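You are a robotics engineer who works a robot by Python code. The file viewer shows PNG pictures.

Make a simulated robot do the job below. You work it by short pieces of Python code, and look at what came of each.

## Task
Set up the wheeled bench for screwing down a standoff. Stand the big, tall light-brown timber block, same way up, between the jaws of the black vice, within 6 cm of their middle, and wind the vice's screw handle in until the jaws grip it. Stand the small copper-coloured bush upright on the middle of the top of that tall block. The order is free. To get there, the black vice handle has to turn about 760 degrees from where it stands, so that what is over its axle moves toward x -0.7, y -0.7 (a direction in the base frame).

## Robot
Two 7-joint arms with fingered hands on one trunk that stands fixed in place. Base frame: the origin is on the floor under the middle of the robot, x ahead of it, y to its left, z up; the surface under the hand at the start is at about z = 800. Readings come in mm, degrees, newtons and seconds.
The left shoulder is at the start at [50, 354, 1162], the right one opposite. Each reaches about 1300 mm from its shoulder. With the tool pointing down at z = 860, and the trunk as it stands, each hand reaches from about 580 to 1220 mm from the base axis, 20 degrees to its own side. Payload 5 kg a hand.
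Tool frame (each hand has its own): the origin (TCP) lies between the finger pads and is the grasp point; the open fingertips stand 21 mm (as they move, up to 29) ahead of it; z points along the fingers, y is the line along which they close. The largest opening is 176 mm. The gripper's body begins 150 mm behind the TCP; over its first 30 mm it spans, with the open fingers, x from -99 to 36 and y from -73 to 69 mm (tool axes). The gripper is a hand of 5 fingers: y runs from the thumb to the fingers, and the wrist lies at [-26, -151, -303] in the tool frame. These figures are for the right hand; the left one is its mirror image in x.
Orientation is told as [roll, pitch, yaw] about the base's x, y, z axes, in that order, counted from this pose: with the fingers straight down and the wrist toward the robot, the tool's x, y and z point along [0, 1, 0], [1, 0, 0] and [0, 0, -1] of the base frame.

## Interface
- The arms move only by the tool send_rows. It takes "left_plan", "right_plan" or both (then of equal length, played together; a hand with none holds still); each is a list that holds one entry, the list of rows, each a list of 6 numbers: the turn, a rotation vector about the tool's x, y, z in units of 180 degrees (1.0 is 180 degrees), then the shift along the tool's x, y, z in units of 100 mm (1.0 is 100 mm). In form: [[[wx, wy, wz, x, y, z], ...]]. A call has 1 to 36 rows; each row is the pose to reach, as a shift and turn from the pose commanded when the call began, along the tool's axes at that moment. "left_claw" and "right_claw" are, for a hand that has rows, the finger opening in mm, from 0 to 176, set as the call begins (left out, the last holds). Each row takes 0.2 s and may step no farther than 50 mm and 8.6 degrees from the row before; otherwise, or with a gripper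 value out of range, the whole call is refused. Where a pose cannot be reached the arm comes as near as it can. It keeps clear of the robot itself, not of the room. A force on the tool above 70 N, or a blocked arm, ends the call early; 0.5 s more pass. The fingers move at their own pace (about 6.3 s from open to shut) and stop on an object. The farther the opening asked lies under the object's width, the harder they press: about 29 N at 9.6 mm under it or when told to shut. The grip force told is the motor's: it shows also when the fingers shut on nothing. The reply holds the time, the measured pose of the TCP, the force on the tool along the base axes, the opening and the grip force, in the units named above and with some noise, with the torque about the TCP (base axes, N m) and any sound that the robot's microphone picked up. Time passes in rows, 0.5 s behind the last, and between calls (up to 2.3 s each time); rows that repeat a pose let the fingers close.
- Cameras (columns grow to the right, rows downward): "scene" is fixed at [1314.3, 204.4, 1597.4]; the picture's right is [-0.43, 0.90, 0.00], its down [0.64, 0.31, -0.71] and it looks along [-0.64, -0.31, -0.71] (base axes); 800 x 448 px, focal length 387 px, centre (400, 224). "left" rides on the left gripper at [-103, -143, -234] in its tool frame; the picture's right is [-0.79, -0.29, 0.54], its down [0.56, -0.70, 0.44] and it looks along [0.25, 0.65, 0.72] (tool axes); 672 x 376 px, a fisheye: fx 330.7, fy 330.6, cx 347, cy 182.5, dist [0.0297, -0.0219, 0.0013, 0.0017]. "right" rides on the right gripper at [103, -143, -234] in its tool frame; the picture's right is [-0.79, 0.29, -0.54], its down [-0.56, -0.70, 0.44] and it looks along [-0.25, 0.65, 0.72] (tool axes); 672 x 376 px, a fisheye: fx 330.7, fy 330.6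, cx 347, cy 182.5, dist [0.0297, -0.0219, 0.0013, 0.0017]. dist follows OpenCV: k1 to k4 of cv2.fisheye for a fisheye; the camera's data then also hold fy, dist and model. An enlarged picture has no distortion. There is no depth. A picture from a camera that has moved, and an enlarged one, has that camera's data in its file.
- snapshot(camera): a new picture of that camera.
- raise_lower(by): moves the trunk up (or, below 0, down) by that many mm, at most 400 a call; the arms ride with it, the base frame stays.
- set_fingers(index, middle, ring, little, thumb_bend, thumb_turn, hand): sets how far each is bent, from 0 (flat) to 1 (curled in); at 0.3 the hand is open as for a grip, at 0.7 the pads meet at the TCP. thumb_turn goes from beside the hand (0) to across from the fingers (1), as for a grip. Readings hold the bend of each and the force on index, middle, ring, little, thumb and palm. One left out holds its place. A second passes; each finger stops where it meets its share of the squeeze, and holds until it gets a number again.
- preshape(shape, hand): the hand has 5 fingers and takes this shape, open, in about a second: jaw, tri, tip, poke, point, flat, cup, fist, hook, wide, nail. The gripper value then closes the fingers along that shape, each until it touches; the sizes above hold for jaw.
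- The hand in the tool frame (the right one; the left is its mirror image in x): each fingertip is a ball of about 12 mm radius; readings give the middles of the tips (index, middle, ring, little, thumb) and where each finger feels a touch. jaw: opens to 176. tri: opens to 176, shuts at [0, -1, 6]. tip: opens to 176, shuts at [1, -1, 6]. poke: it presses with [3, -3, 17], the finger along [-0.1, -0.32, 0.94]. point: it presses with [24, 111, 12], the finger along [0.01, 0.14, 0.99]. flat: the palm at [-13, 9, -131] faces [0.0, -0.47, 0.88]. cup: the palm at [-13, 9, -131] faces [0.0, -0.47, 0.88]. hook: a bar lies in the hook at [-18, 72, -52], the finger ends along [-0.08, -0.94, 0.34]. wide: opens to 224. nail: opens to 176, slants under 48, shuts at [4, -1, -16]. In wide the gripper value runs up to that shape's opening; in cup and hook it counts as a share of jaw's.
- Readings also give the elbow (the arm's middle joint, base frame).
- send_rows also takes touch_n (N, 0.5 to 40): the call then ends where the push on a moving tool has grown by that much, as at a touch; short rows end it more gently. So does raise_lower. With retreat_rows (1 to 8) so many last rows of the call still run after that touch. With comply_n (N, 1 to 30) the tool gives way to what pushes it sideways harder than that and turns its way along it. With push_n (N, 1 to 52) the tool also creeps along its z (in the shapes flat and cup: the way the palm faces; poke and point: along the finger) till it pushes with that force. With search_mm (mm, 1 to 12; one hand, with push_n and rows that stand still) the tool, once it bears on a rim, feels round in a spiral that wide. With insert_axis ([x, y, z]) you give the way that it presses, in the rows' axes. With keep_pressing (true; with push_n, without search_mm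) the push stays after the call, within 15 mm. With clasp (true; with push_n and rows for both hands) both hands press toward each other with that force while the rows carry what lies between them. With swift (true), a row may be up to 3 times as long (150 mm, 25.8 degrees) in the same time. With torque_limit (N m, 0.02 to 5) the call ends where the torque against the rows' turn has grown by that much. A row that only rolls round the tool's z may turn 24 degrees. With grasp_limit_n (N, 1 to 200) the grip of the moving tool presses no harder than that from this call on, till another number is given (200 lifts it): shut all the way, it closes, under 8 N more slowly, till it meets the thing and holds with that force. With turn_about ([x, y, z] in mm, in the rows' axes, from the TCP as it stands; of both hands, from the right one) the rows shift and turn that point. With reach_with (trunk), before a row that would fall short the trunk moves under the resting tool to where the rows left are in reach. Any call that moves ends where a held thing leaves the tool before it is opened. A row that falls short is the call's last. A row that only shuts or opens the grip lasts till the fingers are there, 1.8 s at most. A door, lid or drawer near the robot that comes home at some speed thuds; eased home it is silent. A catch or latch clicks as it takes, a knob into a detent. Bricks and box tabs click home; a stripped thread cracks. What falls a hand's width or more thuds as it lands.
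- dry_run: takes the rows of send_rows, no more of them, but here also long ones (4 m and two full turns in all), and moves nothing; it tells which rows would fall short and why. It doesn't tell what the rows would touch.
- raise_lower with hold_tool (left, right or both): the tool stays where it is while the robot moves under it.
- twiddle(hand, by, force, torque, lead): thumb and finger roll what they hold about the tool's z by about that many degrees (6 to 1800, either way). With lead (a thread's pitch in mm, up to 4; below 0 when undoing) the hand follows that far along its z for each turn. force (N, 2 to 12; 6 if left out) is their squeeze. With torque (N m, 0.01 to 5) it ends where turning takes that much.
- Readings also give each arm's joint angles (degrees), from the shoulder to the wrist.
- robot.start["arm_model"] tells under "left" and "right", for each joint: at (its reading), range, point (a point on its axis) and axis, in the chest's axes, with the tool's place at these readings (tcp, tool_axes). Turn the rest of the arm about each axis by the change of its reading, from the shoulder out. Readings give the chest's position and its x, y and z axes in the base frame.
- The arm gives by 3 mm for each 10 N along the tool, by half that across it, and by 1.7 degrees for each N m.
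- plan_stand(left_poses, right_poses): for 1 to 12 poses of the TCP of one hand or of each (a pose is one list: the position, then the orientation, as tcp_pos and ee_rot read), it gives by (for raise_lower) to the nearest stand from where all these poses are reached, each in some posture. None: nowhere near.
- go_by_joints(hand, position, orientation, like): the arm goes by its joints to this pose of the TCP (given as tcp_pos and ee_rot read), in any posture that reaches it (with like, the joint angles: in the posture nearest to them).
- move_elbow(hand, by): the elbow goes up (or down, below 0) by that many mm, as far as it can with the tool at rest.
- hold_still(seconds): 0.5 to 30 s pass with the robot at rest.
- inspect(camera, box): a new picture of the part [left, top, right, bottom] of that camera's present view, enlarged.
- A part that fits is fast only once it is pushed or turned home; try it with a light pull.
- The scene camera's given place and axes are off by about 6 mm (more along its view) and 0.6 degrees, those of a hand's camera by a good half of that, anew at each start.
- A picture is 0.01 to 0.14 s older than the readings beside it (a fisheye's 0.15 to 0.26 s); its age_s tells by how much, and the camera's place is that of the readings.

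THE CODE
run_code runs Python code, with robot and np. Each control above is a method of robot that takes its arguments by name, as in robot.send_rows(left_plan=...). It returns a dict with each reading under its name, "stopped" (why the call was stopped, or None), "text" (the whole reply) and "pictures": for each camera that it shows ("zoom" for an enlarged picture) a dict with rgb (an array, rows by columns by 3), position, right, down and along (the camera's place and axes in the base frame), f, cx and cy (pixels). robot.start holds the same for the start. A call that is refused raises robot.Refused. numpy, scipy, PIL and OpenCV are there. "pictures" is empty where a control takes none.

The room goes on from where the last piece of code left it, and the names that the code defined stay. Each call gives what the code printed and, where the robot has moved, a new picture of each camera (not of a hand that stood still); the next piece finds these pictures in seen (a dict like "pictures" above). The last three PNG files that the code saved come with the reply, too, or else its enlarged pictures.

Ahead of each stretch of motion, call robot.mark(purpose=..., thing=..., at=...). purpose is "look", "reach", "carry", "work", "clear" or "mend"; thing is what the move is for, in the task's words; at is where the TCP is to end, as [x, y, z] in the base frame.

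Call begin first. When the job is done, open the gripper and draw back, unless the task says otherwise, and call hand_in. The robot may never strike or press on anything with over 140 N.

Request:
begin()

```text
The code runs in /workdir/runs/start0.
t: 0.0
left_tcp_pos: [888.4, 229.9, 1191.6]
left_ee_rot: [0.1, 0.0, 0.1]
left_contact_force: [-0.1, -0.1, -0.4]
left_torque: [-0.04, 0.01, -0.03]
left_gripper_width: 175.6
left_grasp_force: 0.0
left_shape: jaw
left_bend: [0.3, 0.3, 0.3, 0.3, 0.3, 0.97]
left_finger forces: [0.1, 0.0, 0.1, 0.1, 0.0, 0.0]
left_fingertips: [[-10.4, 99.7, 6.3], [19.0, 100.5, 7.4], [47.7, 100.6, -0.2], [75.0, 97.2, -31.4], [0.0, -101.0, 4.7]]
left_joint angles: [89.9, 15.5, -31.9, 85.6, 36.8, -116.9, 33.1]
left_elbow: [535.2, 469.9, 1134.8]
right_tcp_pos: [607.2, -413.1, 1201.6]
right_ee_rot: [-0.1, 0.0, 0.0]
right_contact_force: [1.1, 0.0, -0.5]
right_torque: [-0.04, -0.01, 0.01]
right_gripper_width: 175.6
right_grasp_force: 0.0
right_shape: jaw
right_bend: [0.3, 0.3, 0.3, 0.3, 0.3, 0.97]
right_finger forces: [0.1, 0.0, 0.0, 0.1, 0.0, 0.0]
right_fingertips: [[10.9, 100.0, 5.9], [-19.0, 100.2, 6.9], [-48.1, 101.4, 0.2], [-74.9, 97.6, -31.1], [-0.8, -100.6, 3.7]]
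right_joint angles: [96.7, 56.7, -38.3, 122.7, 82.2, -116.0, 55.0]
right_elbow: [343.6, -757.2, 1191.7]
trunk travel left (down, up): [-323.0, 478.0]
chest position: [46.7, -0.7, 1164.7]
chest axes: [[0.9912, 0.0004, -0.1323], [-0.0004, 1.0, 0.0], [0.1323, 0.0, 0.9912]]
at 0 s; pictures: scene, right, left
```

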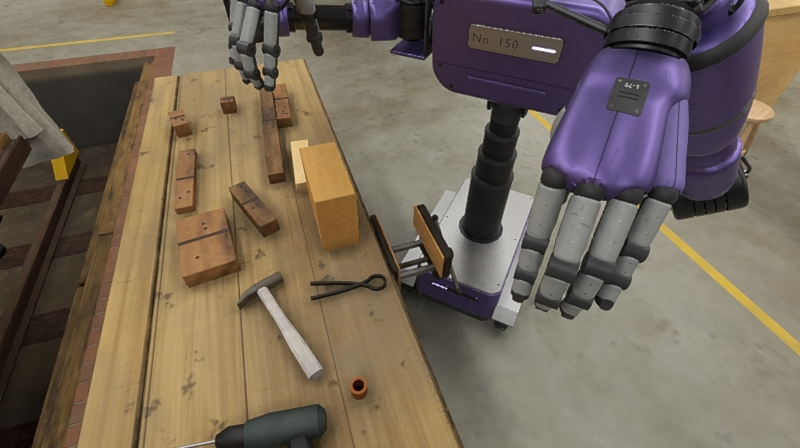

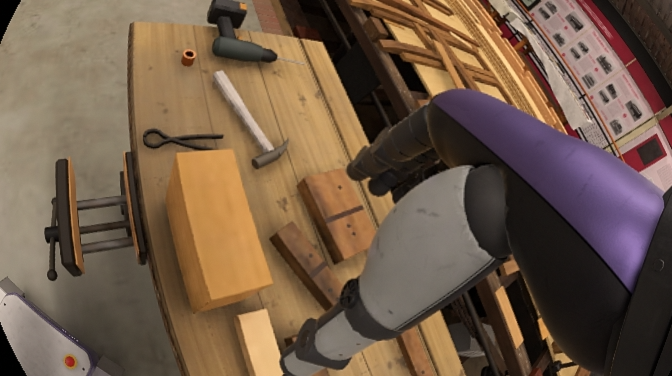

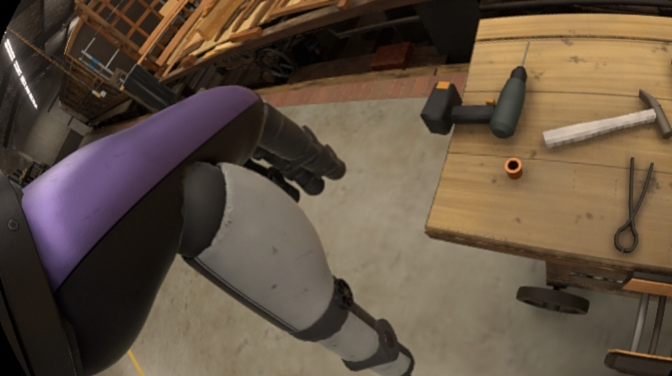

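```python
import numpy as np, json
s=robot.start
print(s.keys())
for k,v in s['pictures'].items():
    print(k,{a:(b if a!='rgb' else b.shape) for a,b in v.items()})
print(s['arm_model'])
print([m for m in dir(robot) if not m.startswith('_')])
r=robot.inspect(camera='scene',box=[350,180,490,320])
r=robot.inspect(camera='scene',box=[270,120,410,260])
r=robot.inspect(camera='right',box=[20,130,180,300])
```

```text
dict_keys(['stopped', 'text', 't', 'left_tcp_pos', 'left_ee_rot', 'left_contact_force', 'left_torque', 'left_gripper_width', 'left_grasp_force', 'left_shape', 'left_bend', 'left_finger forces', 'left_fingertips', 'left_joint angles', 'left_elbow', 'right_tcp_pos', 'right_ee_rot', 'right_contact_force', 'right_torque', 'right_gripper_width', 'right_grasp_force', 'right_shape', 'right_bend', 'right_finger forces', 'right_fingertips', 'right_joint angles', 'right_elbow', 'trunk travel left (down, up)', 'chest position', 'chest axes', 'pictures', 'arm_model'])
scene {'position': array([1314.3,  204.4, 1597.4]), 'right': array([-0.4321,  0.9018,  0.    ]), 'down': array([ 0.6386,  0.306 , -0.7061]), 'along': array([-0.6367, -0.3051, -0.7081]), 'f': 387.0, 'cx': 400.0, 'cy': 224.0, 'age_s': 0.105, 'rgb': (448, 800, 3)}
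right {'position': array([ 463.5, -308.7, 1436.4]), 'right': array([ 0.2875, -0.7904,  0.5409]), 'down': array([-0.7034, -0.5577, -0.4408]), 'along': array([ 0.6501, -0.2537, -0.7163]), 'f': 330.7, 'cx': 347.0, 'cy': 182.5, 'fy': 330.6, 'dist': array([ 0.0297, -0.0219,  0.0013,  0.0017]), 'model': 'fisheye', 'age_s': 0.16, 'rgb': (376, 672, 3)}
left {'position': array([ 746.2,  126.8, 1425.1]), 'right': array([-0.2868, -0.7907, -0.5408]), 'down': array([-0.703 ,  0.5571, -0.4419]), 'along': array([ 0.6508,  0.2535, -0.7157]), 'f': 330.7, 'cx': 347.0, 'cy': 182.5, 'fy': 330.6, 'dist': array([ 0.0297, -0.0219,  0.0013,  0.0017]), 'model': 'fisheye', 'age_s': 0.227, 'rgb': (376, 672, 3)}
{'left': {'at': [89.93, 15.46, -31.91, 85.59, 36.75, -116.88, 33.13], 'range': [[-66.0, 170.0], [-23.0, 147.0], [-147.0, 147.0], [2.0, 144.0], [-164.0, 164.0], [-115.0, 115.0], [-172.0, 172.0]], 'point': [[3.1, 268.4, -1.2], [3.1, 354.1, -1.2], [147.5, 394.1, 0.8], [489.0, 468.5, 36.5], [553.9, 407.8, 159.8], [617.6, 255.0, 425.9], [656.7, 255.1, 387.3]], 'axis': [[0.0, -1.0, 0.0], [-0.0134, 0.0, 0.9999], [-0.9637, -0.2666, -0.0129], [0.2333, -0.8181, -0.5256], [-0.2032, 0.4875, -0.8491], [-0.3821, -0.838, -0.3897], [-0.7122, -0.0017, 0.702]], 'slides': [False, False, False, False, False, False, False], 'tcp': [811.0, 229.3, 148.5], 'tool_axes': [[-0.0019, 1.0, 0.0006], [0.9892, 0.0018, 0.1463], [0.1463, 0.0008, -0.9892]]}, 'right': {'at': [96.72, 56.68, -38.28, 122.65, 82.24, -115.96, 54.96], 'range': [[-66.0, 170.0], [-23.0, 147.0], [-147.0, 147.0], [2.0, 144.0], [-164.0, 164.0], [-115.0, 115.0], [-172.0, 172.0]], 'point': [[3.1, -268.4, -1.2], [3.1, -354.1, -1.2], [84.7, -479.3, 9.6], [290.1, -758.7, 66.0], [322.6, -669.1, 184.3], [338.7, -438.1, 395.4], [377.9, -438.2, 356.7]], 'axis':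 [[0.0, -1.0, 0.0], [0.1314, 0.0, -0.9913], [0.5446, -0.8356, 0.0722], [-0.7317, -0.4313, 0.5279], [0.0513, 0.7373, 0.6736], [0.5747, -0.5734, 0.5839], [0.7119, -0.0017, -0.7023]], 'slides': [False, False, False, False, False, False, False], 'tcp': [532.0, -412.4, 117.9], 'tool_axes': [[0.0006, 1.0, -0.0018], [0.9893, -0.0003, 0.1459], [0.1459, -0.0018, -0.9893]]}}
['Refused', 'start']
at 0 s; pictures: 002_zoom.png, 003_zoom.png, 004_zoom.png
```

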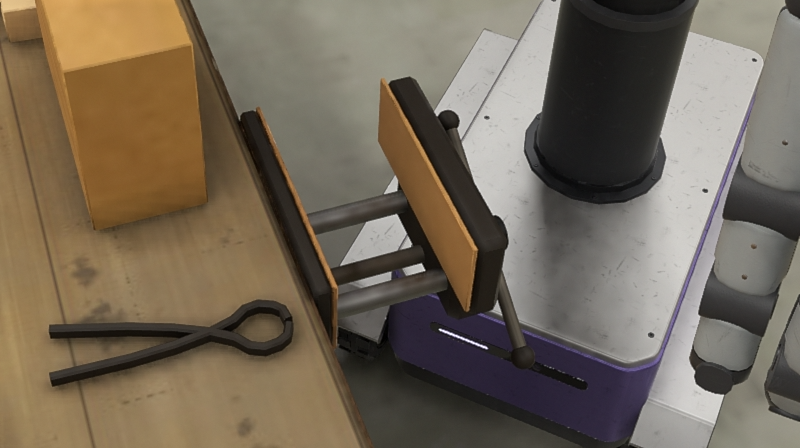

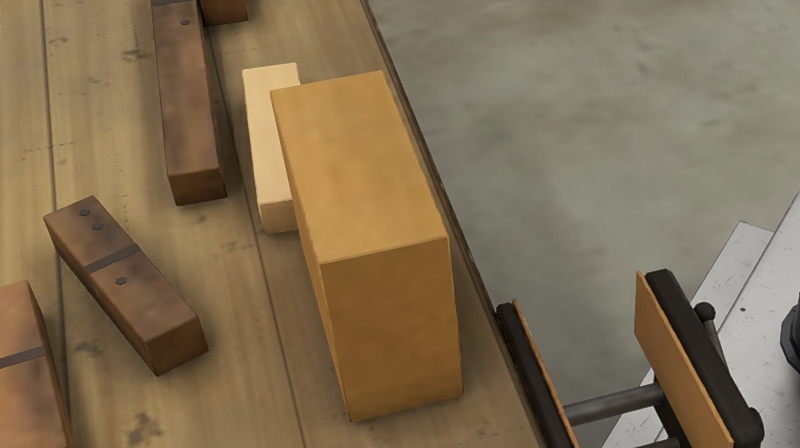

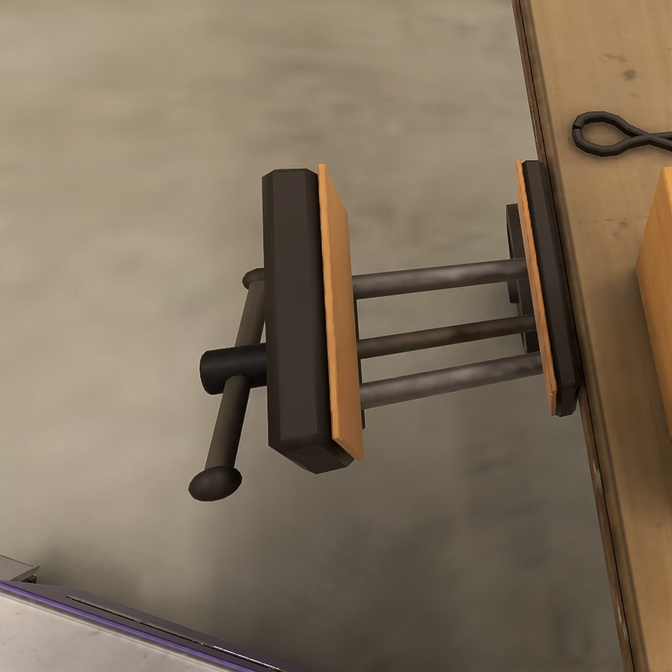

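```python
import cv2
from PIL import Image, ImageDraw
from scipy.spatial.transform import Rotation as Rot
np.set_printoptions(precision=3,suppress=True,linewidth=160)
def ray(p,u,v):
    f=p['f'];fy=p.get('fy',f)
    x=(u-p['cx'])/f;y=(v-p['cy'])/fy
    if p.get('model')=='fisheye':
        rd=np.hypot(x,y);k=p['dist'];th=rd
        for _ in range(30):
            th=rd/(1+k[0]*th**2+k[1]*th**4+k[2]*th**6+k[3]*th**8)
        d=np.array([x/rd*np.sin(th),y/rd*np.sin(th),np.cos(th)]) if rd>1e-9 else np.array([0,0,1.])
    else: d=np.array([x,y,1.])
    w=d[0]*np.array(p['right'])+d[1]*np.array(p['down'])+d[2]*np.array(p['along'])
    return np.array(p['position'],float),w/np.linalg.norm(w)
def proj(p,P):
    d=np.array(P,float)-p['position']
    x,y,z=d@p['right'],d@p['down'],d@p['along']
    f=p['f'];fy=p.get('fy',f)
    if p.get('model')=='fisheye':
        r=np.hypot(x,y);th=np.arctan2(r,z);k=p['dist']
        rd=th*(1+k[0]*th**2+k[1]*th**4+k[2]*th**6+k[3]*th**8)
        return np.array([p['cx']+f*rd*x/r,p['cy']+fy*rd*y/r])
    return np.array([p['cx']+f*x/z,p['cy']+fy*y/z])
def onz(p,u,v,z):
    o,d=ray(p,u,v);return o+d*(z-o[2])/d[2]
def tri(*obs):
    A=np.zeros((3,3));b=np.zeros(3);R=[]
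    for p,u,v in obs:
        o,d=ray(p,u,v);M=np.eye(3)-np.outer(d,d);A+=M;b+=M@o;R.append((o,d))
    P=np.linalg.solve(A,b)
    return P,[round(float(np.linalg.norm(np.cross(P-o,d))),1) for o,d in R]
def zoom(cam,box):
    r=robot.inspect(camera=cam,box=box);return r['pictures']['zoom']
def save(p,name,scale=1,pts=None):
    im=Image.fromarray(np.array(p['rgb']).astype(np.uint8))
    if scale!=1: im=im.resize((int(im.width*scale),int(im.height*scale)),Image.BICUBIC)
    if pts is not None:
        d=ImageDraw.Draw(im)
        for P in pts:
            u,v=(proj(p,P))*scale
            d.ellipse([u-2,v-2,u+2,v+2],outline=(0,255,0))
    im.save(name)
S0=robot.start['pictures']
Zs_v=zoom('scene',[350,180,490,320])
Zs_b=zoom('scene',[270,120,410,260])
Zr_v=zoom('right',[20,130,180,300])
Zr_b=zoom('right',[140,130,310,330])
Zl_v=zoom('left',[572,250,672,376])
Zl_bush=zoom('left',[484,138,544,198])
Zs_bush=zoom('scene',[330,360,390,416])
Zr_bush=zoom('right',[160,30,220,90])
for z in (Zs_v,Zs_b,Zr_v,Zr_b): print({a:(b if a!='rgb' else b.shape) for a,b in z.items()})
save(Zr_b,'a.png');save(Zl_v,'b.png')
ims=[Image.fromarray(z['rgb']) for z in (Zl_bush,Zs_bush,Zr_bush)]
print([i.size for i in ims])
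W=Image.new('RGB',(sum(i.width for i in ims),max(i.height for i in ims)))
x=0
for i in ims: W.paste(i,(x,0));x+=i.width
W.save('c.png')
```

```text
{'position': array([1314.3,  204.4, 1597.4]), 'right': array([-0.432,  0.902,  0.   ]), 'down': array([ 0.639,  0.306, -0.706]), 'along': array([-0.637, -0.305, -0.708]), 'f': 1238.3, 'cx': 336.0, 'cy': 140.8, 'age_s': 0.105, 'rgb': (448, 800, 3)}
{'position': array([1314.3,  204.4, 1597.4]), 'right': array([-0.432,  0.902,  0.   ]), 'down': array([ 0.639,  0.306, -0.706]), 'along': array([-0.637, -0.305, -0.708]), 'f': 1238.3, 'cx': 592.0, 'cy': 332.8, 'age_s': 0.105, 'rgb': (448, 800, 3)}
{'position': array([ 463.5, -308.7, 1436.4]), 'right': array([ 0.287, -0.79 ,  0.541]), 'down': array([-0.703, -0.558, -0.441]), 'along': array([ 0.65 , -0.254, -0.716]), 'f': 638.7, 'cx': 1023.4, 'cy': 229.2, 'age_s': 0.16, 'rgb': (672, 672, 3)}
{'position': array([ 463.5, -308.7, 1436.4]), 'right': array([ 0.287, -0.79 ,  0.541]), 'down': array([-0.703, -0.558, -0.441]), 'along': array([ 0.65 , -0.254, -0.716]), 'f': 913.2, 'cx': 741.4, 'cy': 167.1, 'age_s': 0.16, 'rgb': (672, 672, 3)}
[(672, 672), (800, 448), (672, 672)]
at 0 s; pictures: a.png, b.png
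```

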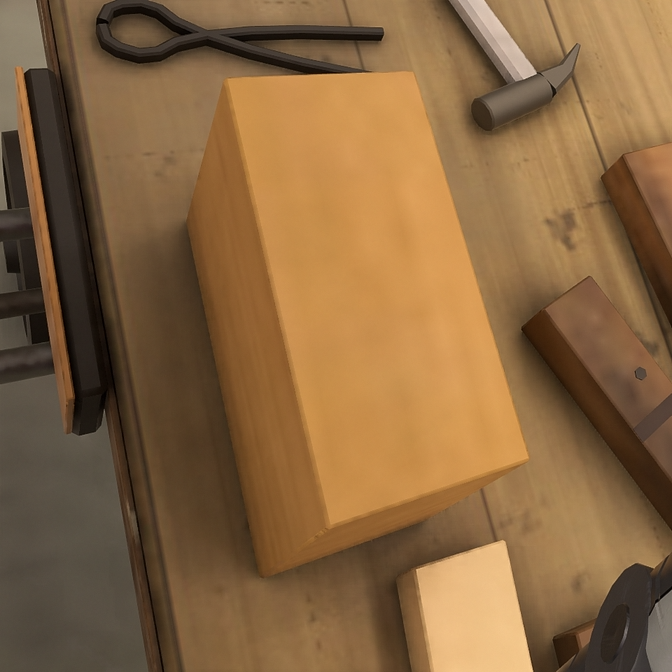

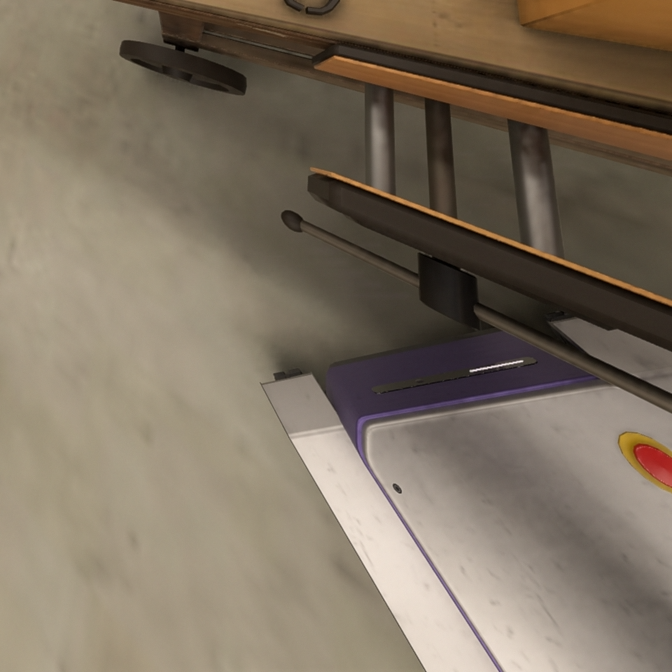

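```python
pts={
'A':[(Zs_b,271,91),(Zr_b,528,460)],
'B':[(Zs_b,382,71),(Zr_b,328,530)],
'C':[(Zs_b,447,236),(Zr_b,225,78)],
'D':[(Zs_b,320,263),(Zr_b,412,72)],
'Cb':[(Zs_b,463,395),(Zr_b,188,228),(Zl_v,520,24)],
'ball_r':[(Zs_v,449,120),(Zr_v,215,483)],
'ball_l':[(Zs_v,523,356),(Zr_v,256,279),(Zl_v,292,220)],
'mj_top_r':[(Zs_v,383,80),(Zr_v,334,437)],
'mj_top_l':[(Zs_v,474,250),(Zr_v,322,165),(Zl_v,312,169)],
'mj_bot_r':[(Zs_v,379,140),(Zr_v,362,461)],
'mj_bot_l':[(Zs_v,468,311),(Zr_v,346,208)],
'fj_top_r':[(Zs_v,259,108),(Zr_v,554,404)],
'fj_top_l':[(Zs_v,335,291),(Zr_v,518,160),(Zl_v,332,56)],
'fj_bot_l':[(Zs_v,336,345),(Zl_v,314,68)],
}
P={}
for k,o in pts.items():
    P[k],e=tri(*o);print(k,P[k],e)
for a,b in ('AB','BC','CD','DA'): print(a,b,np.linalg.norm(P[a]-P[b]),np.degrees(np.arctan2(*(P[b]-P[a])[[1,0]])))
save(Zl_bush,'a.png');save(Zs_bush,'b.png');save(Zr_bush,'c.png')
```

```text
A [ 626.699 -424.158  993.7  ] [4.3, 4.3]
B [ 558.834 -357.219  993.568] [3.1, 3.1]
C [ 719.692 -198.069  988.45 ] [3.2, 3.2]
D [ 786.807 -265.661  988.449] [4.0, 4.0]
Cb [ 720.379 -199.478  804.672] [4.7, 4.5, 5.3]
ball_r [466.672 -76.526 738.504] [0.4, 0.4]
ball_l [614.239  71.772 613.778] [4.4, 4.8, 4.0]
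mj_top_r [ 512.532 -128.734  809.769] [1.7, 1.7]
mj_top_l [671.108  29.178 802.143] [8.6, 4.6, 10.8]
mj_bot_r [ 512.116 -131.174  727.955] [1.4, 1.4]
mj_bot_l [669.481  25.28  726.574] [1.8, 1.8]
fj_top_r [ 590.743 -220.266  802.358] [1.4, 1.4]
fj_top_l [755.048 -60.718 802.621] [3.8, 3.7, 3.1]
fj_bot_l [755.208 -59.59  729.304] [3.9, 3.9]
A B 95.32336856823808 135.39328529115284
B C 226.3402777973825 44.6941125717112
C D 95.25207853042407 -45.20283742114312
D A 225.35173326264965 -135.28954606383041
at 0 s; pictures: a.png, b.png, c.png
```

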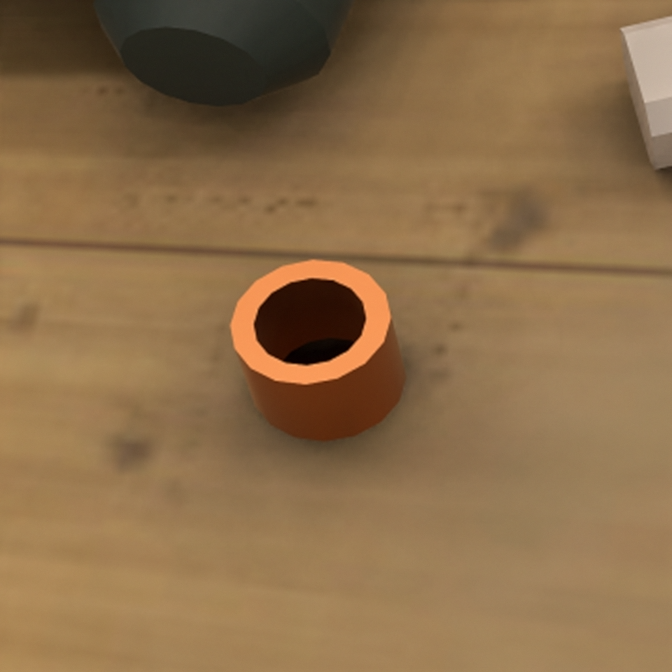

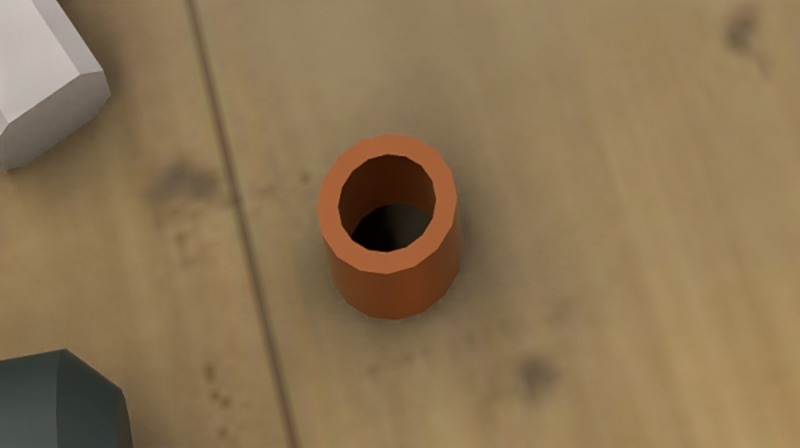

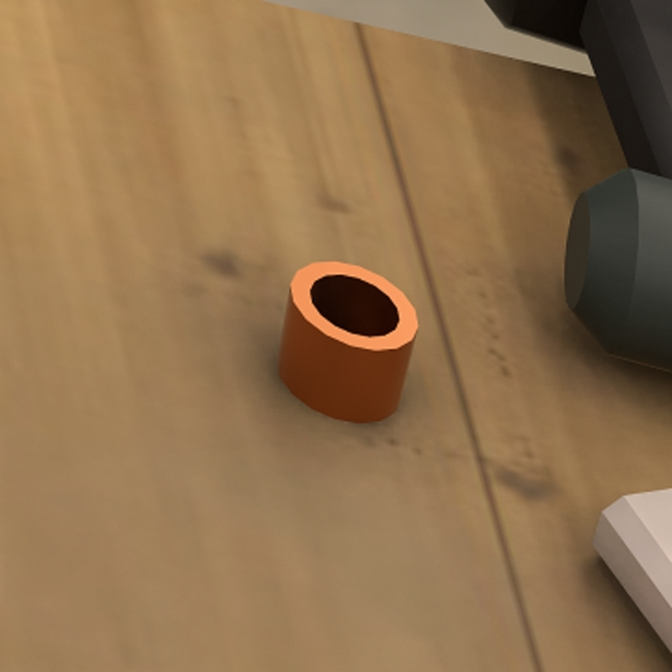

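```python
print(tri((Zl_bush,310.5,321.5),(Zs_bush,387.5,203),(Zr_bush,354,305.5)))
Zr_v2=zoom('right',[35,190,115,290])
Zs_v2=zoom('scene',[385,225,475,305])
Zs_v3=zoom('scene',[360,195,460,255])
save(Zr_v2,'a.png');save(Zs_v2,'b.png');save(Zs_v3,'c.png')
```

```text
(array([1065.275,   -0.155,  831.962]), [1.6, 5.1, 5.0])
at 0 s; pictures: a.png, b.png, c.png
```

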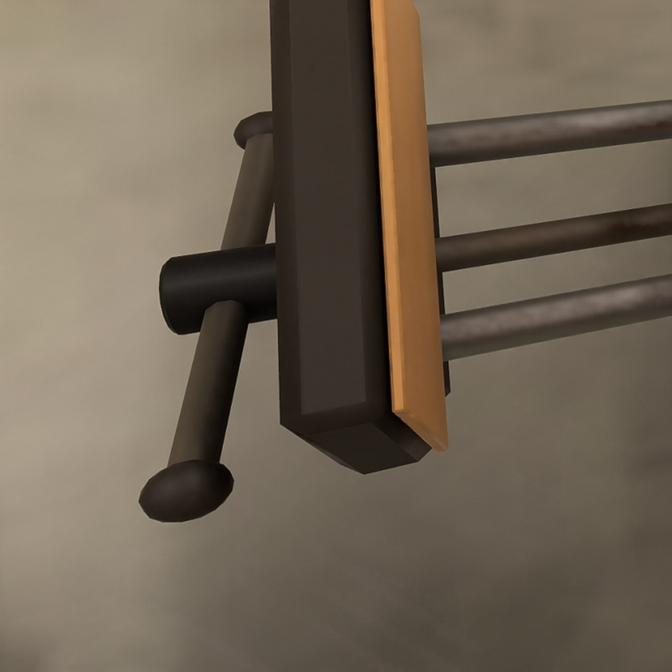

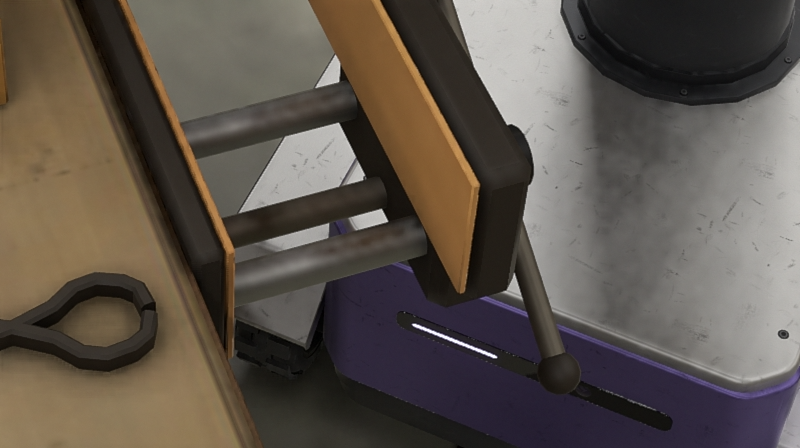

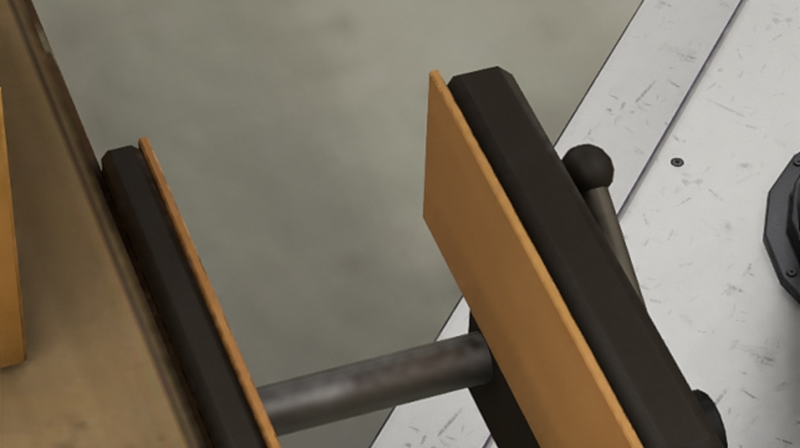

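```python
Zs_lh=zoom('scene',[500,250,640,330])
Zs_rh=zoom('scene',[220,30,340,100])
Zl_v2=zoom('left',[600,255,672,335])
save(Zs_lh,'a.png');save(Zs_rh,'b.png');save(Zl_v2,'c.png')
R0=np.array([[0,1,0],[1,0,0],[0,0,-1.]]).T
def RofE(e): return Rot.from_euler('xyz',e,degrees=True).as_matrix()@R0
def EofR(R): return Rot.from_matrix(R@R0.T).as_euler('xyz',degrees=True)
def pose(r,h): return np.array(r[h+'_tcp_pos'],float),RofE(r[h+'_ee_rot'])
for h,Z in (('left',Zs_lh),('right',Zs_rh)):
    p,R=pose(robot.start,h)
    T=[p+R@np.array(t) for t in robot.start[h+'_fingertips']]
    print(h,[proj(Z,t).round(1) for t in T],[12*Z['f']/((t-Z['position'])@Z['along']) for t in T])
    save(Z,'a.png' if h=='left' else 'b.png',pts=T)
```

```text
left [array([125.6, 237. ]), array([254.5, 289.4]), array([397.5, 318.2]), array([585.2, 269.9]), array([ 325.9, -281.8])] [np.float64(52.553011577751946), np.float64(53.49406351830826), np.float64(55.1037849283685), np.float64(58.6113071534388), np.float64(42.050801011940294)]
right [array([344.3, 403.6]), array([276.1, 389.1]), array([203.3, 355.6]), array([125.3, 249. ]), array([644. , 179.1])] [np.float64(34.71566567238334), np.float64(34.328032701427865), np.float64(34.19647668481826), np.float64(34.659784872945416), np.float64(30.14751028537421)]
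at 0 s; pictures: c.png, a.png, b.png
```

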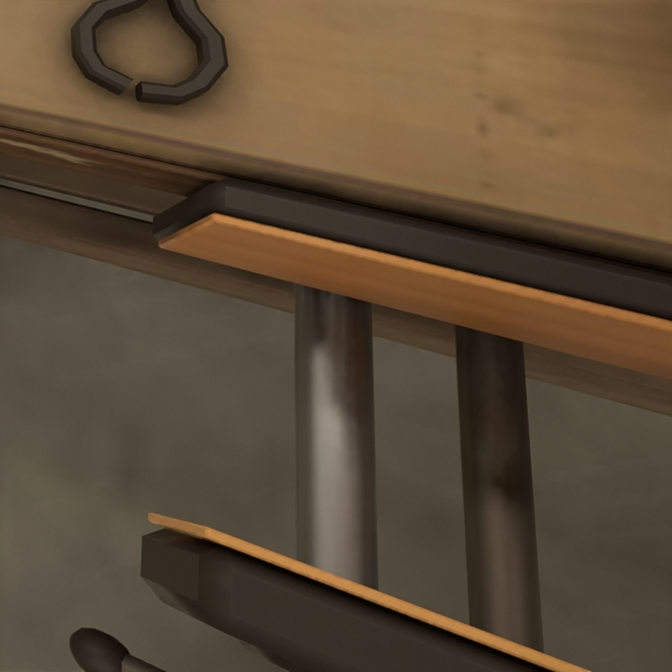

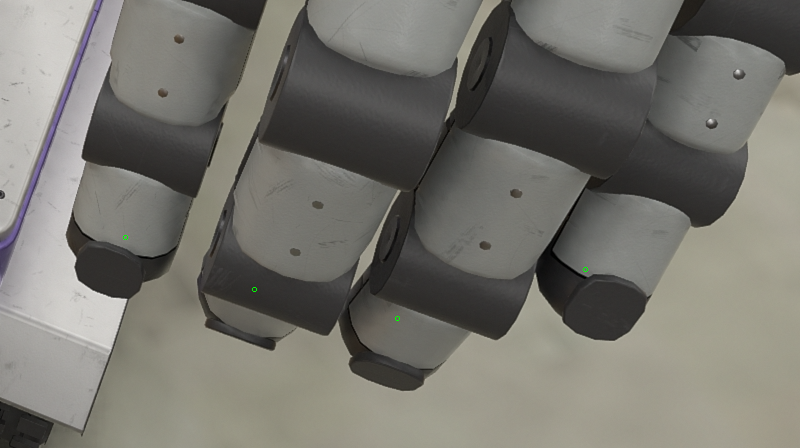

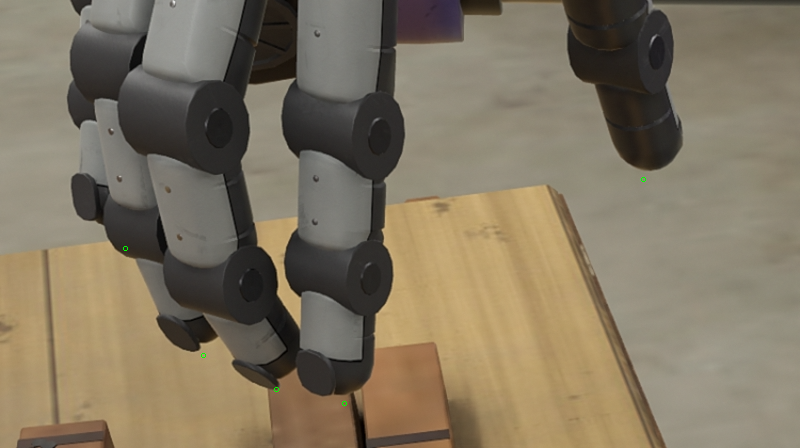

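```python
Zs_t=zoom('scene',[225,260,400,390])
Zr_t=zoom('right',[135,60,300,180])
Zl_t=zoom('left',[530,85,672,260])
save(Zs_t,'a.png');save(Zr_t,'b.png');save(Zl_t,'c.png')
```

```text
at 0 s; pictures: a.png, b.png, c.png
```

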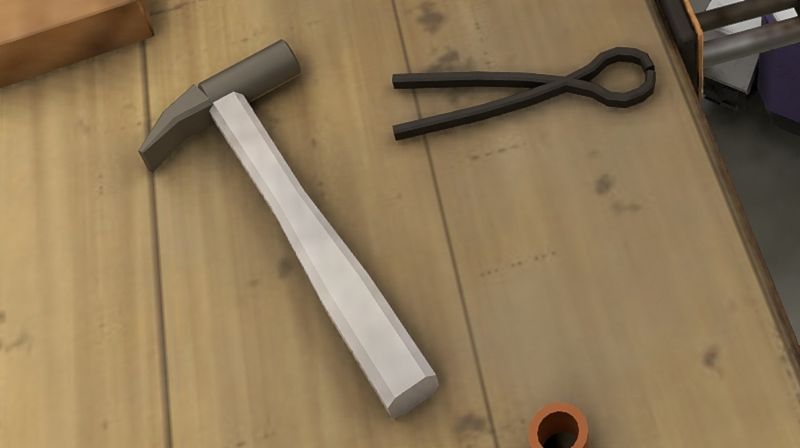

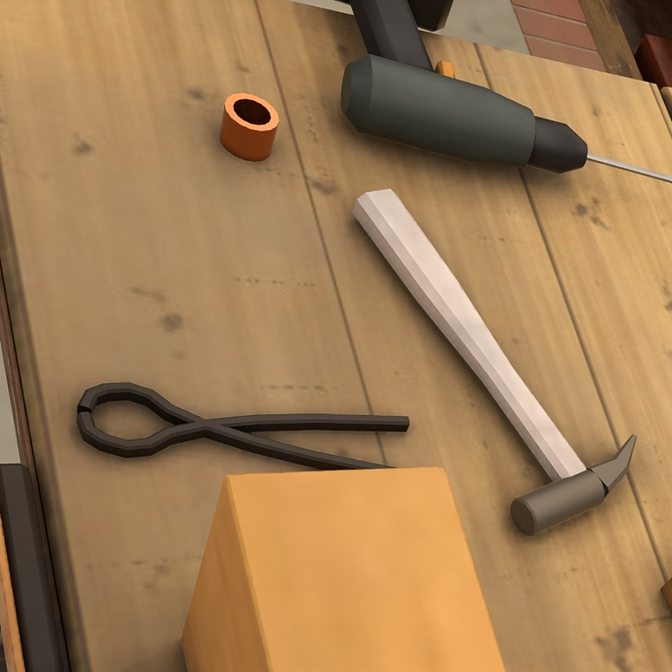

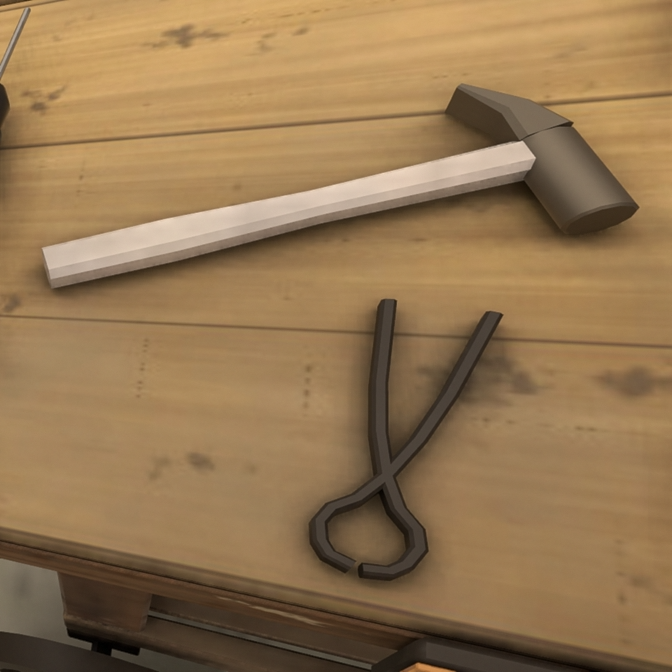

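```python
from scipy.optimize import least_squares
def corr(p,c):
    q=dict(p);M=np.array([p['right'],p['down'],p['along']],float).T
    U,_,Vt=np.linalg.svd(M);M=U@Vt
    M2=M@Rot.from_rotvec(np.radians(c[3:6])).as_matrix()
    q['position']=np.array(p['position'])+M@c[:3];q['right'],q['down'],q['along']=M2.T
    return q
Z3=np.array([0,0,1.])
par=dict(zb=802,bx=673,by=-311,bpsi=45,bL=226,bW=95,bH=188,
 vx=673,vy=-140,vz=804,vpsi=45,vw=112,vh=76,gap=119,sr=60,zr=700,rr=11,zs=676,rs=9,dh=70,Lb=122,th=31,
 ux=1065,uy=0,uz=832)
def VF(m):
    a=np.radians(m['vpsi']);return np.array([m['vx'],m['vy'],0]),np.array([np.cos(a),np.sin(a),0]),np.array([-np.sin(a),np.cos(a),0])
def V(m,u,n,z):
    o,U,N=VF(m);return o+u*U+n*N+z*Z3
def Bk(m,su,sn,top):
    a=np.radians(m['bpsi']);U=np.array([np.cos(a),np.sin(a),0]);N=np.array([-np.sin(a),np.cos(a),0])
    return np.array([m['bx'],m['by'],m['zb']+top*m['bH']])+su*m['bL']/2*U+sn*m['bW']/2*N
def jaw(mov,su,top): return lambda m:V(m,su*m['vw'],mov*m['gap'],m['vz']-(1-top)*m['vh'])
def ball(s): return lambda m:V(m,s*m['Lb']*np.cos(np.radians(m['th'])),m['gap']+m['dh'],m['zs']-s*m['Lb']*np.sin(np.radians(m['th'])))
def blk(a,b,c): return lambda m:Bk(m,a,b,c)
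OBS=[]  # (cam,pic,u,v,fn,sigma_px)
def add(fn,*o,s=1.5):
    for cam,p,u,v in o: OBS.append((cam,p,u,v,fn,s))
def free(name,*o,s=1.5,onbench=False):
    P0,_=tri(*[x[1:] for x in o])
    par[name+'x'],par[name+'y']=P0[:2]
    if not onbench: par[name+'z']=P0[2]
    add(lambda m:np.array([m[name+'x'],m[name+'y'],m['zb'] if onbench else m[name+'z']]),*o,s=s)
S,Rr,L='scene','right','left'
add(blk(-1,-1,1),(S,Zs_b,270,91),(Rr,Zr_b,529,461))
add(blk(-1,1,1),(S,Zs_b,383,70),(Rr,Zr_b,328,530))
add(blk(1,1,1),(S,Zs_b,448,236),(Rr,Zr_b,224,77))
add(blk(1,-1,1),(S,Zs_b,320,263),(Rr,Zr_b,413,71))
add(blk(1,1,0),(S,Zs_b,464,396),(Rr,Zr_b,187,228),(L,Zl_v,520,25),s=2)
add(blk(1,-1,0),(S,Zs_b,350,422),s=2)
add(blk(-1,1,0),(Rr,Zr_b,262,578),s=2)
add(jaw(1,-1,1),(S,Zs_v3,430,72),(Rr,Zr_v2,404,411),s=2.5)
add(jaw(1,-1,0),(S,Zs_v3,424,217),(Rr,Zr_v2,448,451),s=2.5)
add(jaw(1,1,1),(S,Zs_v2,472,188),(Rr,Zr_v,325,164),(L,Zl_v2,209,526),s=2)
add(jaw(1,1,0),(S,Zs_v2,461,294),(Rr,Zr_v,346,208),(L,Zl_v2,149,512),s=2)
add(jaw(0,-1,1),(S,Zs_v3,146,137),(Rr,Zr_v,552,405),s=2.5)
add(jaw(0,1,1),(S,Zs_v2,235,249),(Rr,Zr_v,516,160),(L,Zl_v2,215,218),s=2)
add(jaw(0,1,0),(S,Zs_v2,233,358),(L,Zl_v2,159,247),s=2)
add(ball(-1),(S,Zs_v3,588,168),(Rr,Zr_v2,186,491))
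add(ball(1),(S,Zs_v2,560,374),(L,Zl_v,292,221))
add(lambda m:np.array([m['ux'],m['uy'],m['uz']]),(L,Zl_bush,310.5,321.5),(S,Zs_bush,387.5,203),(Rr,Zr_bush,354,305.5))
free('k1',(S,Zs_t,603,185),(Rr,Zr_t,172,322),(L,Zl_t,199,462),onbench=True)
free('k2',(S,Zs_bush,740,34),(Rr,Zr_bush,220,263),(L,Zl_bush,127,450),onbench=True,s=4) if False else None
free('k3',(S,Zs_bush,538,376),(Rr,Zr_bush,220,263),(L,Zl_bush,127,450),onbench=True,s=4)
free('k4',(S,Zs_t,711,358),(Rr,Zr_t,83,147),onbench=True,s=2)
free('p1',(S,Zs_t,394,131),(Rr,Zr_t,409,422),(L,Zl_t,388,299),s=2)
free('h1',(S,Zs_t,139,151),(Rr,Zr_t,634,435),(L,Zl_t,459,85),s=2)
free('px',(S,Zs_t,570,81),(Rr,Zr_t,208,425),(L,Zl_t,386,476),s=2.5)
for h,Z,ob,sg in (('right',Zs_rh,{0:(341,366),4:(649,138)},7),('left',Zs_lh,{0:(120,238),3:(592,272)},10)):
    p,R=pose(robot.start,h)
    for i,(u,v) in ob.items():
        T=p+R@np.array(robot.start[h+'_fingertips'][i])
        add((lambda T:(lambda m:T))(T),(S,Z,u,v),s=sg*3)
CYL=[]
def cyl(fn,cam,p,pts):
    for u,v in pts: CYL.append((cam,p,u,v,fn))
rod=lambda s:(lambda m:(V(m,s*m['sr'],0,m['zr']),VF(m)[2],m['rr']))
scr=lambda m:(V(m,0,0,m['zs']),VF(m)[2],m['rs'])
cyl(rod(-1),S,Zs_v2,[(183,122),(340,82),(198,158),(350,119)])
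cyl(rod(1),S,Zs_v2,[(240,261),(410,217),(240,304),(420,255)])
cyl(scr,S,Zs_v2,[(226,218),(372,177),(236,247),(380,208)])
cyl(rod(1),Rr,Zr_v2,[(432,125),(668,100),(436,166),(668,138)])
cyl(scr,Rr,Zr_v2,[(440,237),(668,204),(442,271),(668,236)])
cyl(rod(-1),Rr,Zr_v2,[(445,314),(668,276),(450,359),(668,318)])
cyl(rod(1),L,Zl_v2,[(294,290),(298,555),(372,308),(378,585)])
cyl(scr,L,Zl_v2,[(456,330),(471,620),(523,345),(543,648)])
CAMS=[S,Rr,L];CC={c:np.zeros(6) for c in CAMS}
SIG={S:np.array([4,4,8,.45,.45,.45]),Rr:np.array([2.3,2.3,4,.25,.25,.25]),L:np.array([2.3,2.3,4,.25,.25,.25])}
EXTRA=[]
def solve(verbose=True):
    keys=list(par)
    def un(x): return dict(zip(keys,x[18:])),{c:x[6*i:6*i+6] for i,c in enumerate(CAMS)}
    def res(x):
        m,cc=un(x);r=[];cache={}
        def cp(cam,p):
            if id(p) not in cache: cache[id(p)]=corr(p,cc[cam])
            return cache[id(p)]
        for cam,p,u,v,fn,s in OBS: r+=list((proj(cp(cam,p),fn(m))-[u,v])/s)
        for cam,p,u,v,fn in CYL:
            o,d=ray(cp(cam,p),u,v);a,ax,rad=fn(m);nn=np.cross(d,ax);nn/=np.linalg.norm(nn)
            r.append((abs((a-o)@nn)-rad)/0.8)
        for fn in EXTRA: r.append(fn(m))
        for c in CAMS: r+=list(cc[c]/SIG[c])
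        return np.array(r)
    x0=np.r_[np.concatenate([CC[c] for c in CAMS]),[par[k] for k in keys]]
    o=least_squares(res,x0,loss='soft_l1',f_scale=2)
    m,cc=un(o.x);par.update(m);CC.update(cc)
    sd=np.sqrt(np.diag(np.linalg.pinv(o.jac.T@o.jac)))
    if verbose:
        print('cost',o.cost,len(o.fun));print(CC)
        print({k:(round(float(m[k]),1),round(float(s),1)) for k,s in zip(keys,sd[18:])})
        rr=o.fun[:2*len(OBS)].reshape(-1,2)
        for ob,e in zip(OBS,rr):
            if np.abs(e).max()>1.8: print(ob[0],ob[2:4],e*ob[5])
solve()
```

```text
cost 30.877324965180748 166
{'scene': array([ 1.2  , -0.55 ,  9.425, -0.448,  0.023, -0.491]), 'right': array([ 2.307,  0.02 ,  1.034, -0.005,  0.12 ,  0.152]), 'left': array([-1.164,  1.119,  2.814,  0.045,  0.217, -0.067])}
{'zb': (801.7, 3.9), 'bx': (677.1, 2.2), 'by': (-311.4, 2.2), 'bpsi': (44.9, 0.2), 'bL': (229.0, 1.4), 'bW': (96.7, 0.8), 'bH': (180.7, 1.8), 'vx': (677.5, 2.3), 'vy': (-136.8, 2.0), 'vz': (801.5, 3.9), 'vpsi': (44.8, 0.2), 'vw': (109.9, 0.6), 'vh': (83.9, 1.3), 'gap': (119.0, 0.8), 'sr': (50.1, 0.3), 'zr': (690.9, 4.6), 'rr': (10.6, 0.2), 'zs': (668.1, 4.7), 'rs': (8.5, 0.2), 'dh': (71.6, 0.7), 'Lb': (120.9, 0.8), 'th': (30.5, 0.4), 'ux': (1067.0, 2.9), 'uy': (0.6, 2.0), 'uz': (830.8, 3.8), 'k1x': (900.7, 2.4), 'k1y': (-63.1, 2.0), 'k3x': (1078.2, 3.0), 'k3y': (47.2, 2.2), 'k4x': (977.9, 2.8), 'k4y': (54.4, 2.2), 'p1x': (932.2, 2.6), 'p1y': (-211.1, 2.3), 'p1z': (810.9, 4.0), 'h1x': (1027.8, 3.0), 'h1y': (-342.8, 2.8), 'h1z': (828.2, 4.1), 'pxx': (843.6, 2.5), 'pxy': (-124.6, 2.2), 'pxz': (811.6, 4.1)}
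right (187, 228) [-0.454 -7.352]
right (346, 208) [1.147 5.226]
right (552, 405) [ -0.093 -12.249]
at 0 s; pictures: none, as the robot has not moved
```

```python
from scipy.spatial.transform import Slerp
from scipy.interpolate import CubicSpline, PchipInterpolator
CMD={h:pose(robot.start,h) for h in ('left','right')}
CMD['left']=(CMD['left'][0],RofE([0,0,0]));CMD['right']=(CMD['right'][0],RofE([0,0,0]))
LAST=robot.start
def rows_of(h,poses,base=None):
    p0,R_0=base or CMD[h]
    return [[*map(float,Rot.from_matrix(R_0.T@R).as_rotvec()/np.pi),*map(float,R_0.T@(np.array(p)-p0)/100)] for p,R in poses]
def bez(ctrl,n=400):
    from math import comb
    c=np.array(ctrl,float);k=len(c)-1;t=np.linspace(0,1,n)[:,None]
    return sum(comb(k,i)*t**i*(1-t)**(k-i)*c[i] for i in range(k+1))
def ease(n,a=0.3):
    t=np.linspace(0,1,1001);v=np.minimum(1,np.minimum(t,1-t)/a);v=np.sin(v*np.pi/2)
    s=np.cumsum(v);s/=s[-1];return np.interp(np.arange(1,n+1)/n,t,s)
def path(pts,Ra,Rb,vmax=40,wmax=7,rspan=(0,1),n=None):
    pts=np.array(pts,float);d=np.r_[0,np.cumsum(np.linalg.norm(np.diff(pts,axis=0),axis=1))]+np.arange(len(pts))*1e-9
    sl=Slerp([0,1],Rot.from_matrix([Ra,Rb]))
    for k in ([n] if n else range(2,200)):
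        s=ease(k);P=np.array([np.interp(s*d[-1],d,pts[:,i]) for i in range(3)]).T
        q=np.clip((s-rspan[0])/(rspan[1]-rspan[0]),0,1);Rs=sl(q).as_matrix()
        dp=np.linalg.norm(np.diff(np.vstack([pts[0],P]),axis=0),axis=1).max()
        dw=np.diff(np.r_[0,q]).max()*np.degrees(Rot.from_matrix(Ra.T@Rb).magnitude())
        if dp<=vmax and dw<=wmax: break
    return list(zip(P,Rs))
def show(r,h):
    print('t',r['t'],'stopped',r['stopped'])
    for k in ('tcp_pos','ee_rot','contact_force','torque','gripper_width','grasp_force','bend','finger forces','fingertips','joint angles','elbow'):
        print(' ',h,k,r.get(h+'_'+k))
    for k in r:
        if k not in robot.start and k not in('pictures',): print('  *',k,r[k])
    print('  chest',r.get('chest position'))
def go(h,poses,claw=None,quiet=False,**kw):
    global LAST
    a={h+'_plan':[rows_of(h,poses)]}
    if claw is not None: a[h+'_claw']=claw
    r=robot.send_rows(**a,**kw);LAST=r
    CMD[h]=(np.array(poses[-1][0],float),poses[-1][1]) if not r['stopped'] else pose(r,h)
    if not quiet: show(r,h)
    return r
def dry(h,poses):
    r=robot.dry_run(**{h+'_plan':[rows_of(h,poses)]});print(r['text']);return r
def toV(P):
    o,U,N=VF(par);d=np.array(P)-o;return np.array([d@U,d@N,d[2]])
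# outer face of the moving jaw, hub end, ball radius
cr=lambda cam,p:corr(p,CC[cam])
print('jaw outer top',toV(onz(cr(Rr,Zr_v2),280,424,par['vz']-10)),toV(tri((cr(Rr,Zr_v2),280,424),(cr(S,Zs_v3),512,74))[0]))
print('jaw outer (scene left end)',toV(tri((cr(S,Zs_v2),508,287),(cr(L,Zl_v2),141,574))[0]))
print('hub end',toV(onz(cr(Rr,Zr_v2),172,258,par['zs'])),toV(onz(cr(Rr,Zr_v2),180,334,par['zs'])))
b=ball(-1)(par);q=cr(S,Zs_v3);print('ball r',24.5*((b-q['position'])@q['along'])/q['f'],'bar r',13*((b-q['position'])@q['along'])/q['f'])
print('stool',onz(S0['scene'],757,112,500),onz(S0['scene'],750,160,0),onz(S0['scene'],790,130,0))
print('base corner',tri((cr(S,Zs_v),651,335),(cr(L,Zl_v),397,489)))
print('column foot',onz(cr(S,Zs_v),595,150,330))
o,U,N=VF(par)
Rg=RofE([0,0,par['bpsi']-90])
pg=np.array([par['bx'],par['by'],par['zb']+par['bH']-38])+8*U
pp=V(par,8,55,701.5+par['bH']-38)
print(pg,pp)
dry('right',[(pg+[0,0,100],Rg),(pg,Rg),(pg+[0,0,40],Rg),(pp+[0,0,140],Rg),(pp,Rg),(pp+[0,0,150],Rg),(np.array([1067,0,900]),RofE([0,0,0])),(np.array([1067,0,820]),RofE([0,0,0]))])
# crank
def Rcrank(ft,roll=0):
    ft=np.array(ft,float);ft/=np.linalg.norm(ft);xt=np.array([1.,0,0]);xt-=ft*(xt@ft);xt/=np.linalg.norm(xt)
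    A=np.array([ft,xt,np.cross(ft,xt)]).T;o,U,N=VF(par);B=np.array([-N,U,np.cross(-N,U)]).T
    return Rot.from_rotvec(-N*np.radians(roll)).as_matrix()@B@A.T
Rc=Rcrank([0,.88,.47]);tip=np.array([-25,187,-35.])
def ck(phi,r=88,dn=0): return V(par,-r*np.sin(np.radians(phi)),par['gap']+par['dh']-10+dn,par['zs']+r*np.cos(np.radians(phi)))-Rc@tip
print(EofR(Rc),ck(25,dn=60))
dry('left',[(ck(25,dn=60),Rc)]+[(ck(a),Rc) for a in range(25,420,30)])
```

```text
jaw outer top [-101.566  153.233  791.503] [-102.959  152.012  796.508]
jaw outer (scene left end) [110.825 145.597 712.931]
hub end [ 18.59  208.728 668.124] [-18.226 206.362 668.124]
ball r 10.4155809003722 bar r 5.5266347634628
stool [-1343.677  1159.077   500.   ] [-1746.616  1446.699     0.   ] [-2339.176  1780.285    -0.   ]
base corner (array([280.242, 165.639, 278.339]), [1.6, 1.6])
column foot [ 44.295   5.793 330.   ]
[ 682.776 -305.774  944.395] [644.407 -92.163 844.236]
every row is in reach
right fingertips at the last pose, as now bent (base frame): [[1166.0, 10.0, 814.0], [1166.0, -20.0, 813.0], [1167.0, -49.0, 820.0], [1164.0, -76.0, 852.0], [965.0, -1.0, 816.0]]
[  0.    -28.106 -45.176] [394.637 130.503 628.909]
left hand would fall short: row 1, 2, 3, 4, 5 (row 1: joint 4 at its end (1 is at the shoulder); short by 318.0 mm and 22.0 degrees; another posture of the arm reaches the last pose; with reach_with the robot looks for a place from which the rows are in reach)
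left fingertips at the last pose, as now bent (base frame): [[467.0, -10.0, 641.0], [489.0, 11.0, 640.0], [508.0, 33.0, 647.0], [514.0, 65.0, 674.0], [349.0, 124.0, 548.0]]
at 0 s; pictures: scene
```

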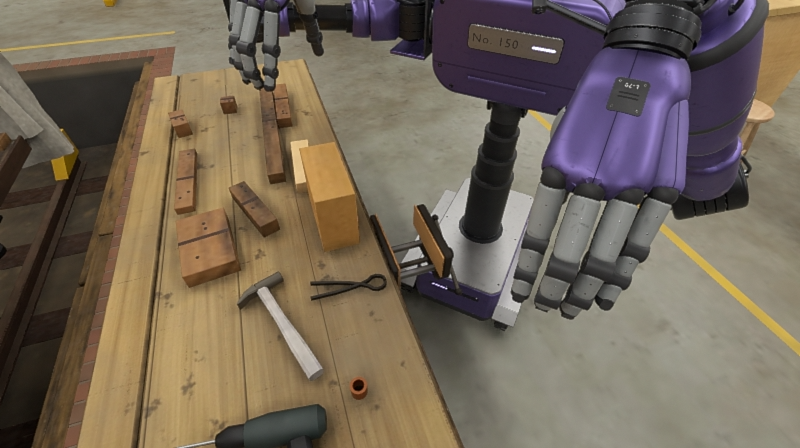

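```python
robot.mark(purpose='reach',thing='big, tall light-brown timber block',at=[float(x) for x in pg])
p0,Ra=CMD['right']
ps=path(bez([p0,[pg[0],pg[1],1170],[pg[0],pg[1],1130],[pg[0],pg[1],1080],pg]),Ra,Rg,vmax=32,wmax=6.5,rspan=(0,0.62))
print(len(ps))
r=go('right',ps,claw=140)
```

```text
15
t 4.0 stopped None
  right tcp_pos [681.7, -305.5, 945.6]
  right ee_rot [0.1, -0.3, -45.0]
  right contact_force [-0.8, -0.5, -0.9]
  right torque [-0.04, -0.02, -0.03]
  right gripper_width 140.7
  right grasp_force 0.0
  right bend [0.38, 0.38, 0.38, 0.38, 0.38, 0.98]
  right finger forces [0.1, 0.0, 0.0, 0.0, 0.2, 0.0]
  right fingertips [[9.9, 82.5, 6.6], [-18.8, 82.5, 7.0], [-47.7, 83.5, 0.3], [-74.4, 84.7, -26.6], [0.4, -84.0, 5.3]]
  right joint angles [125.3, 40.5, -110.3, 124.2, 75.8, -98.4, 124.3]
  right elbow [408.0, -649.8, 1344.4]
  * right joints allow a turn about the tool's z of [80.0, -270.0]
  chest [46.5, -0.6, 1164.8]
at 4 s; pictures: scene, right
```

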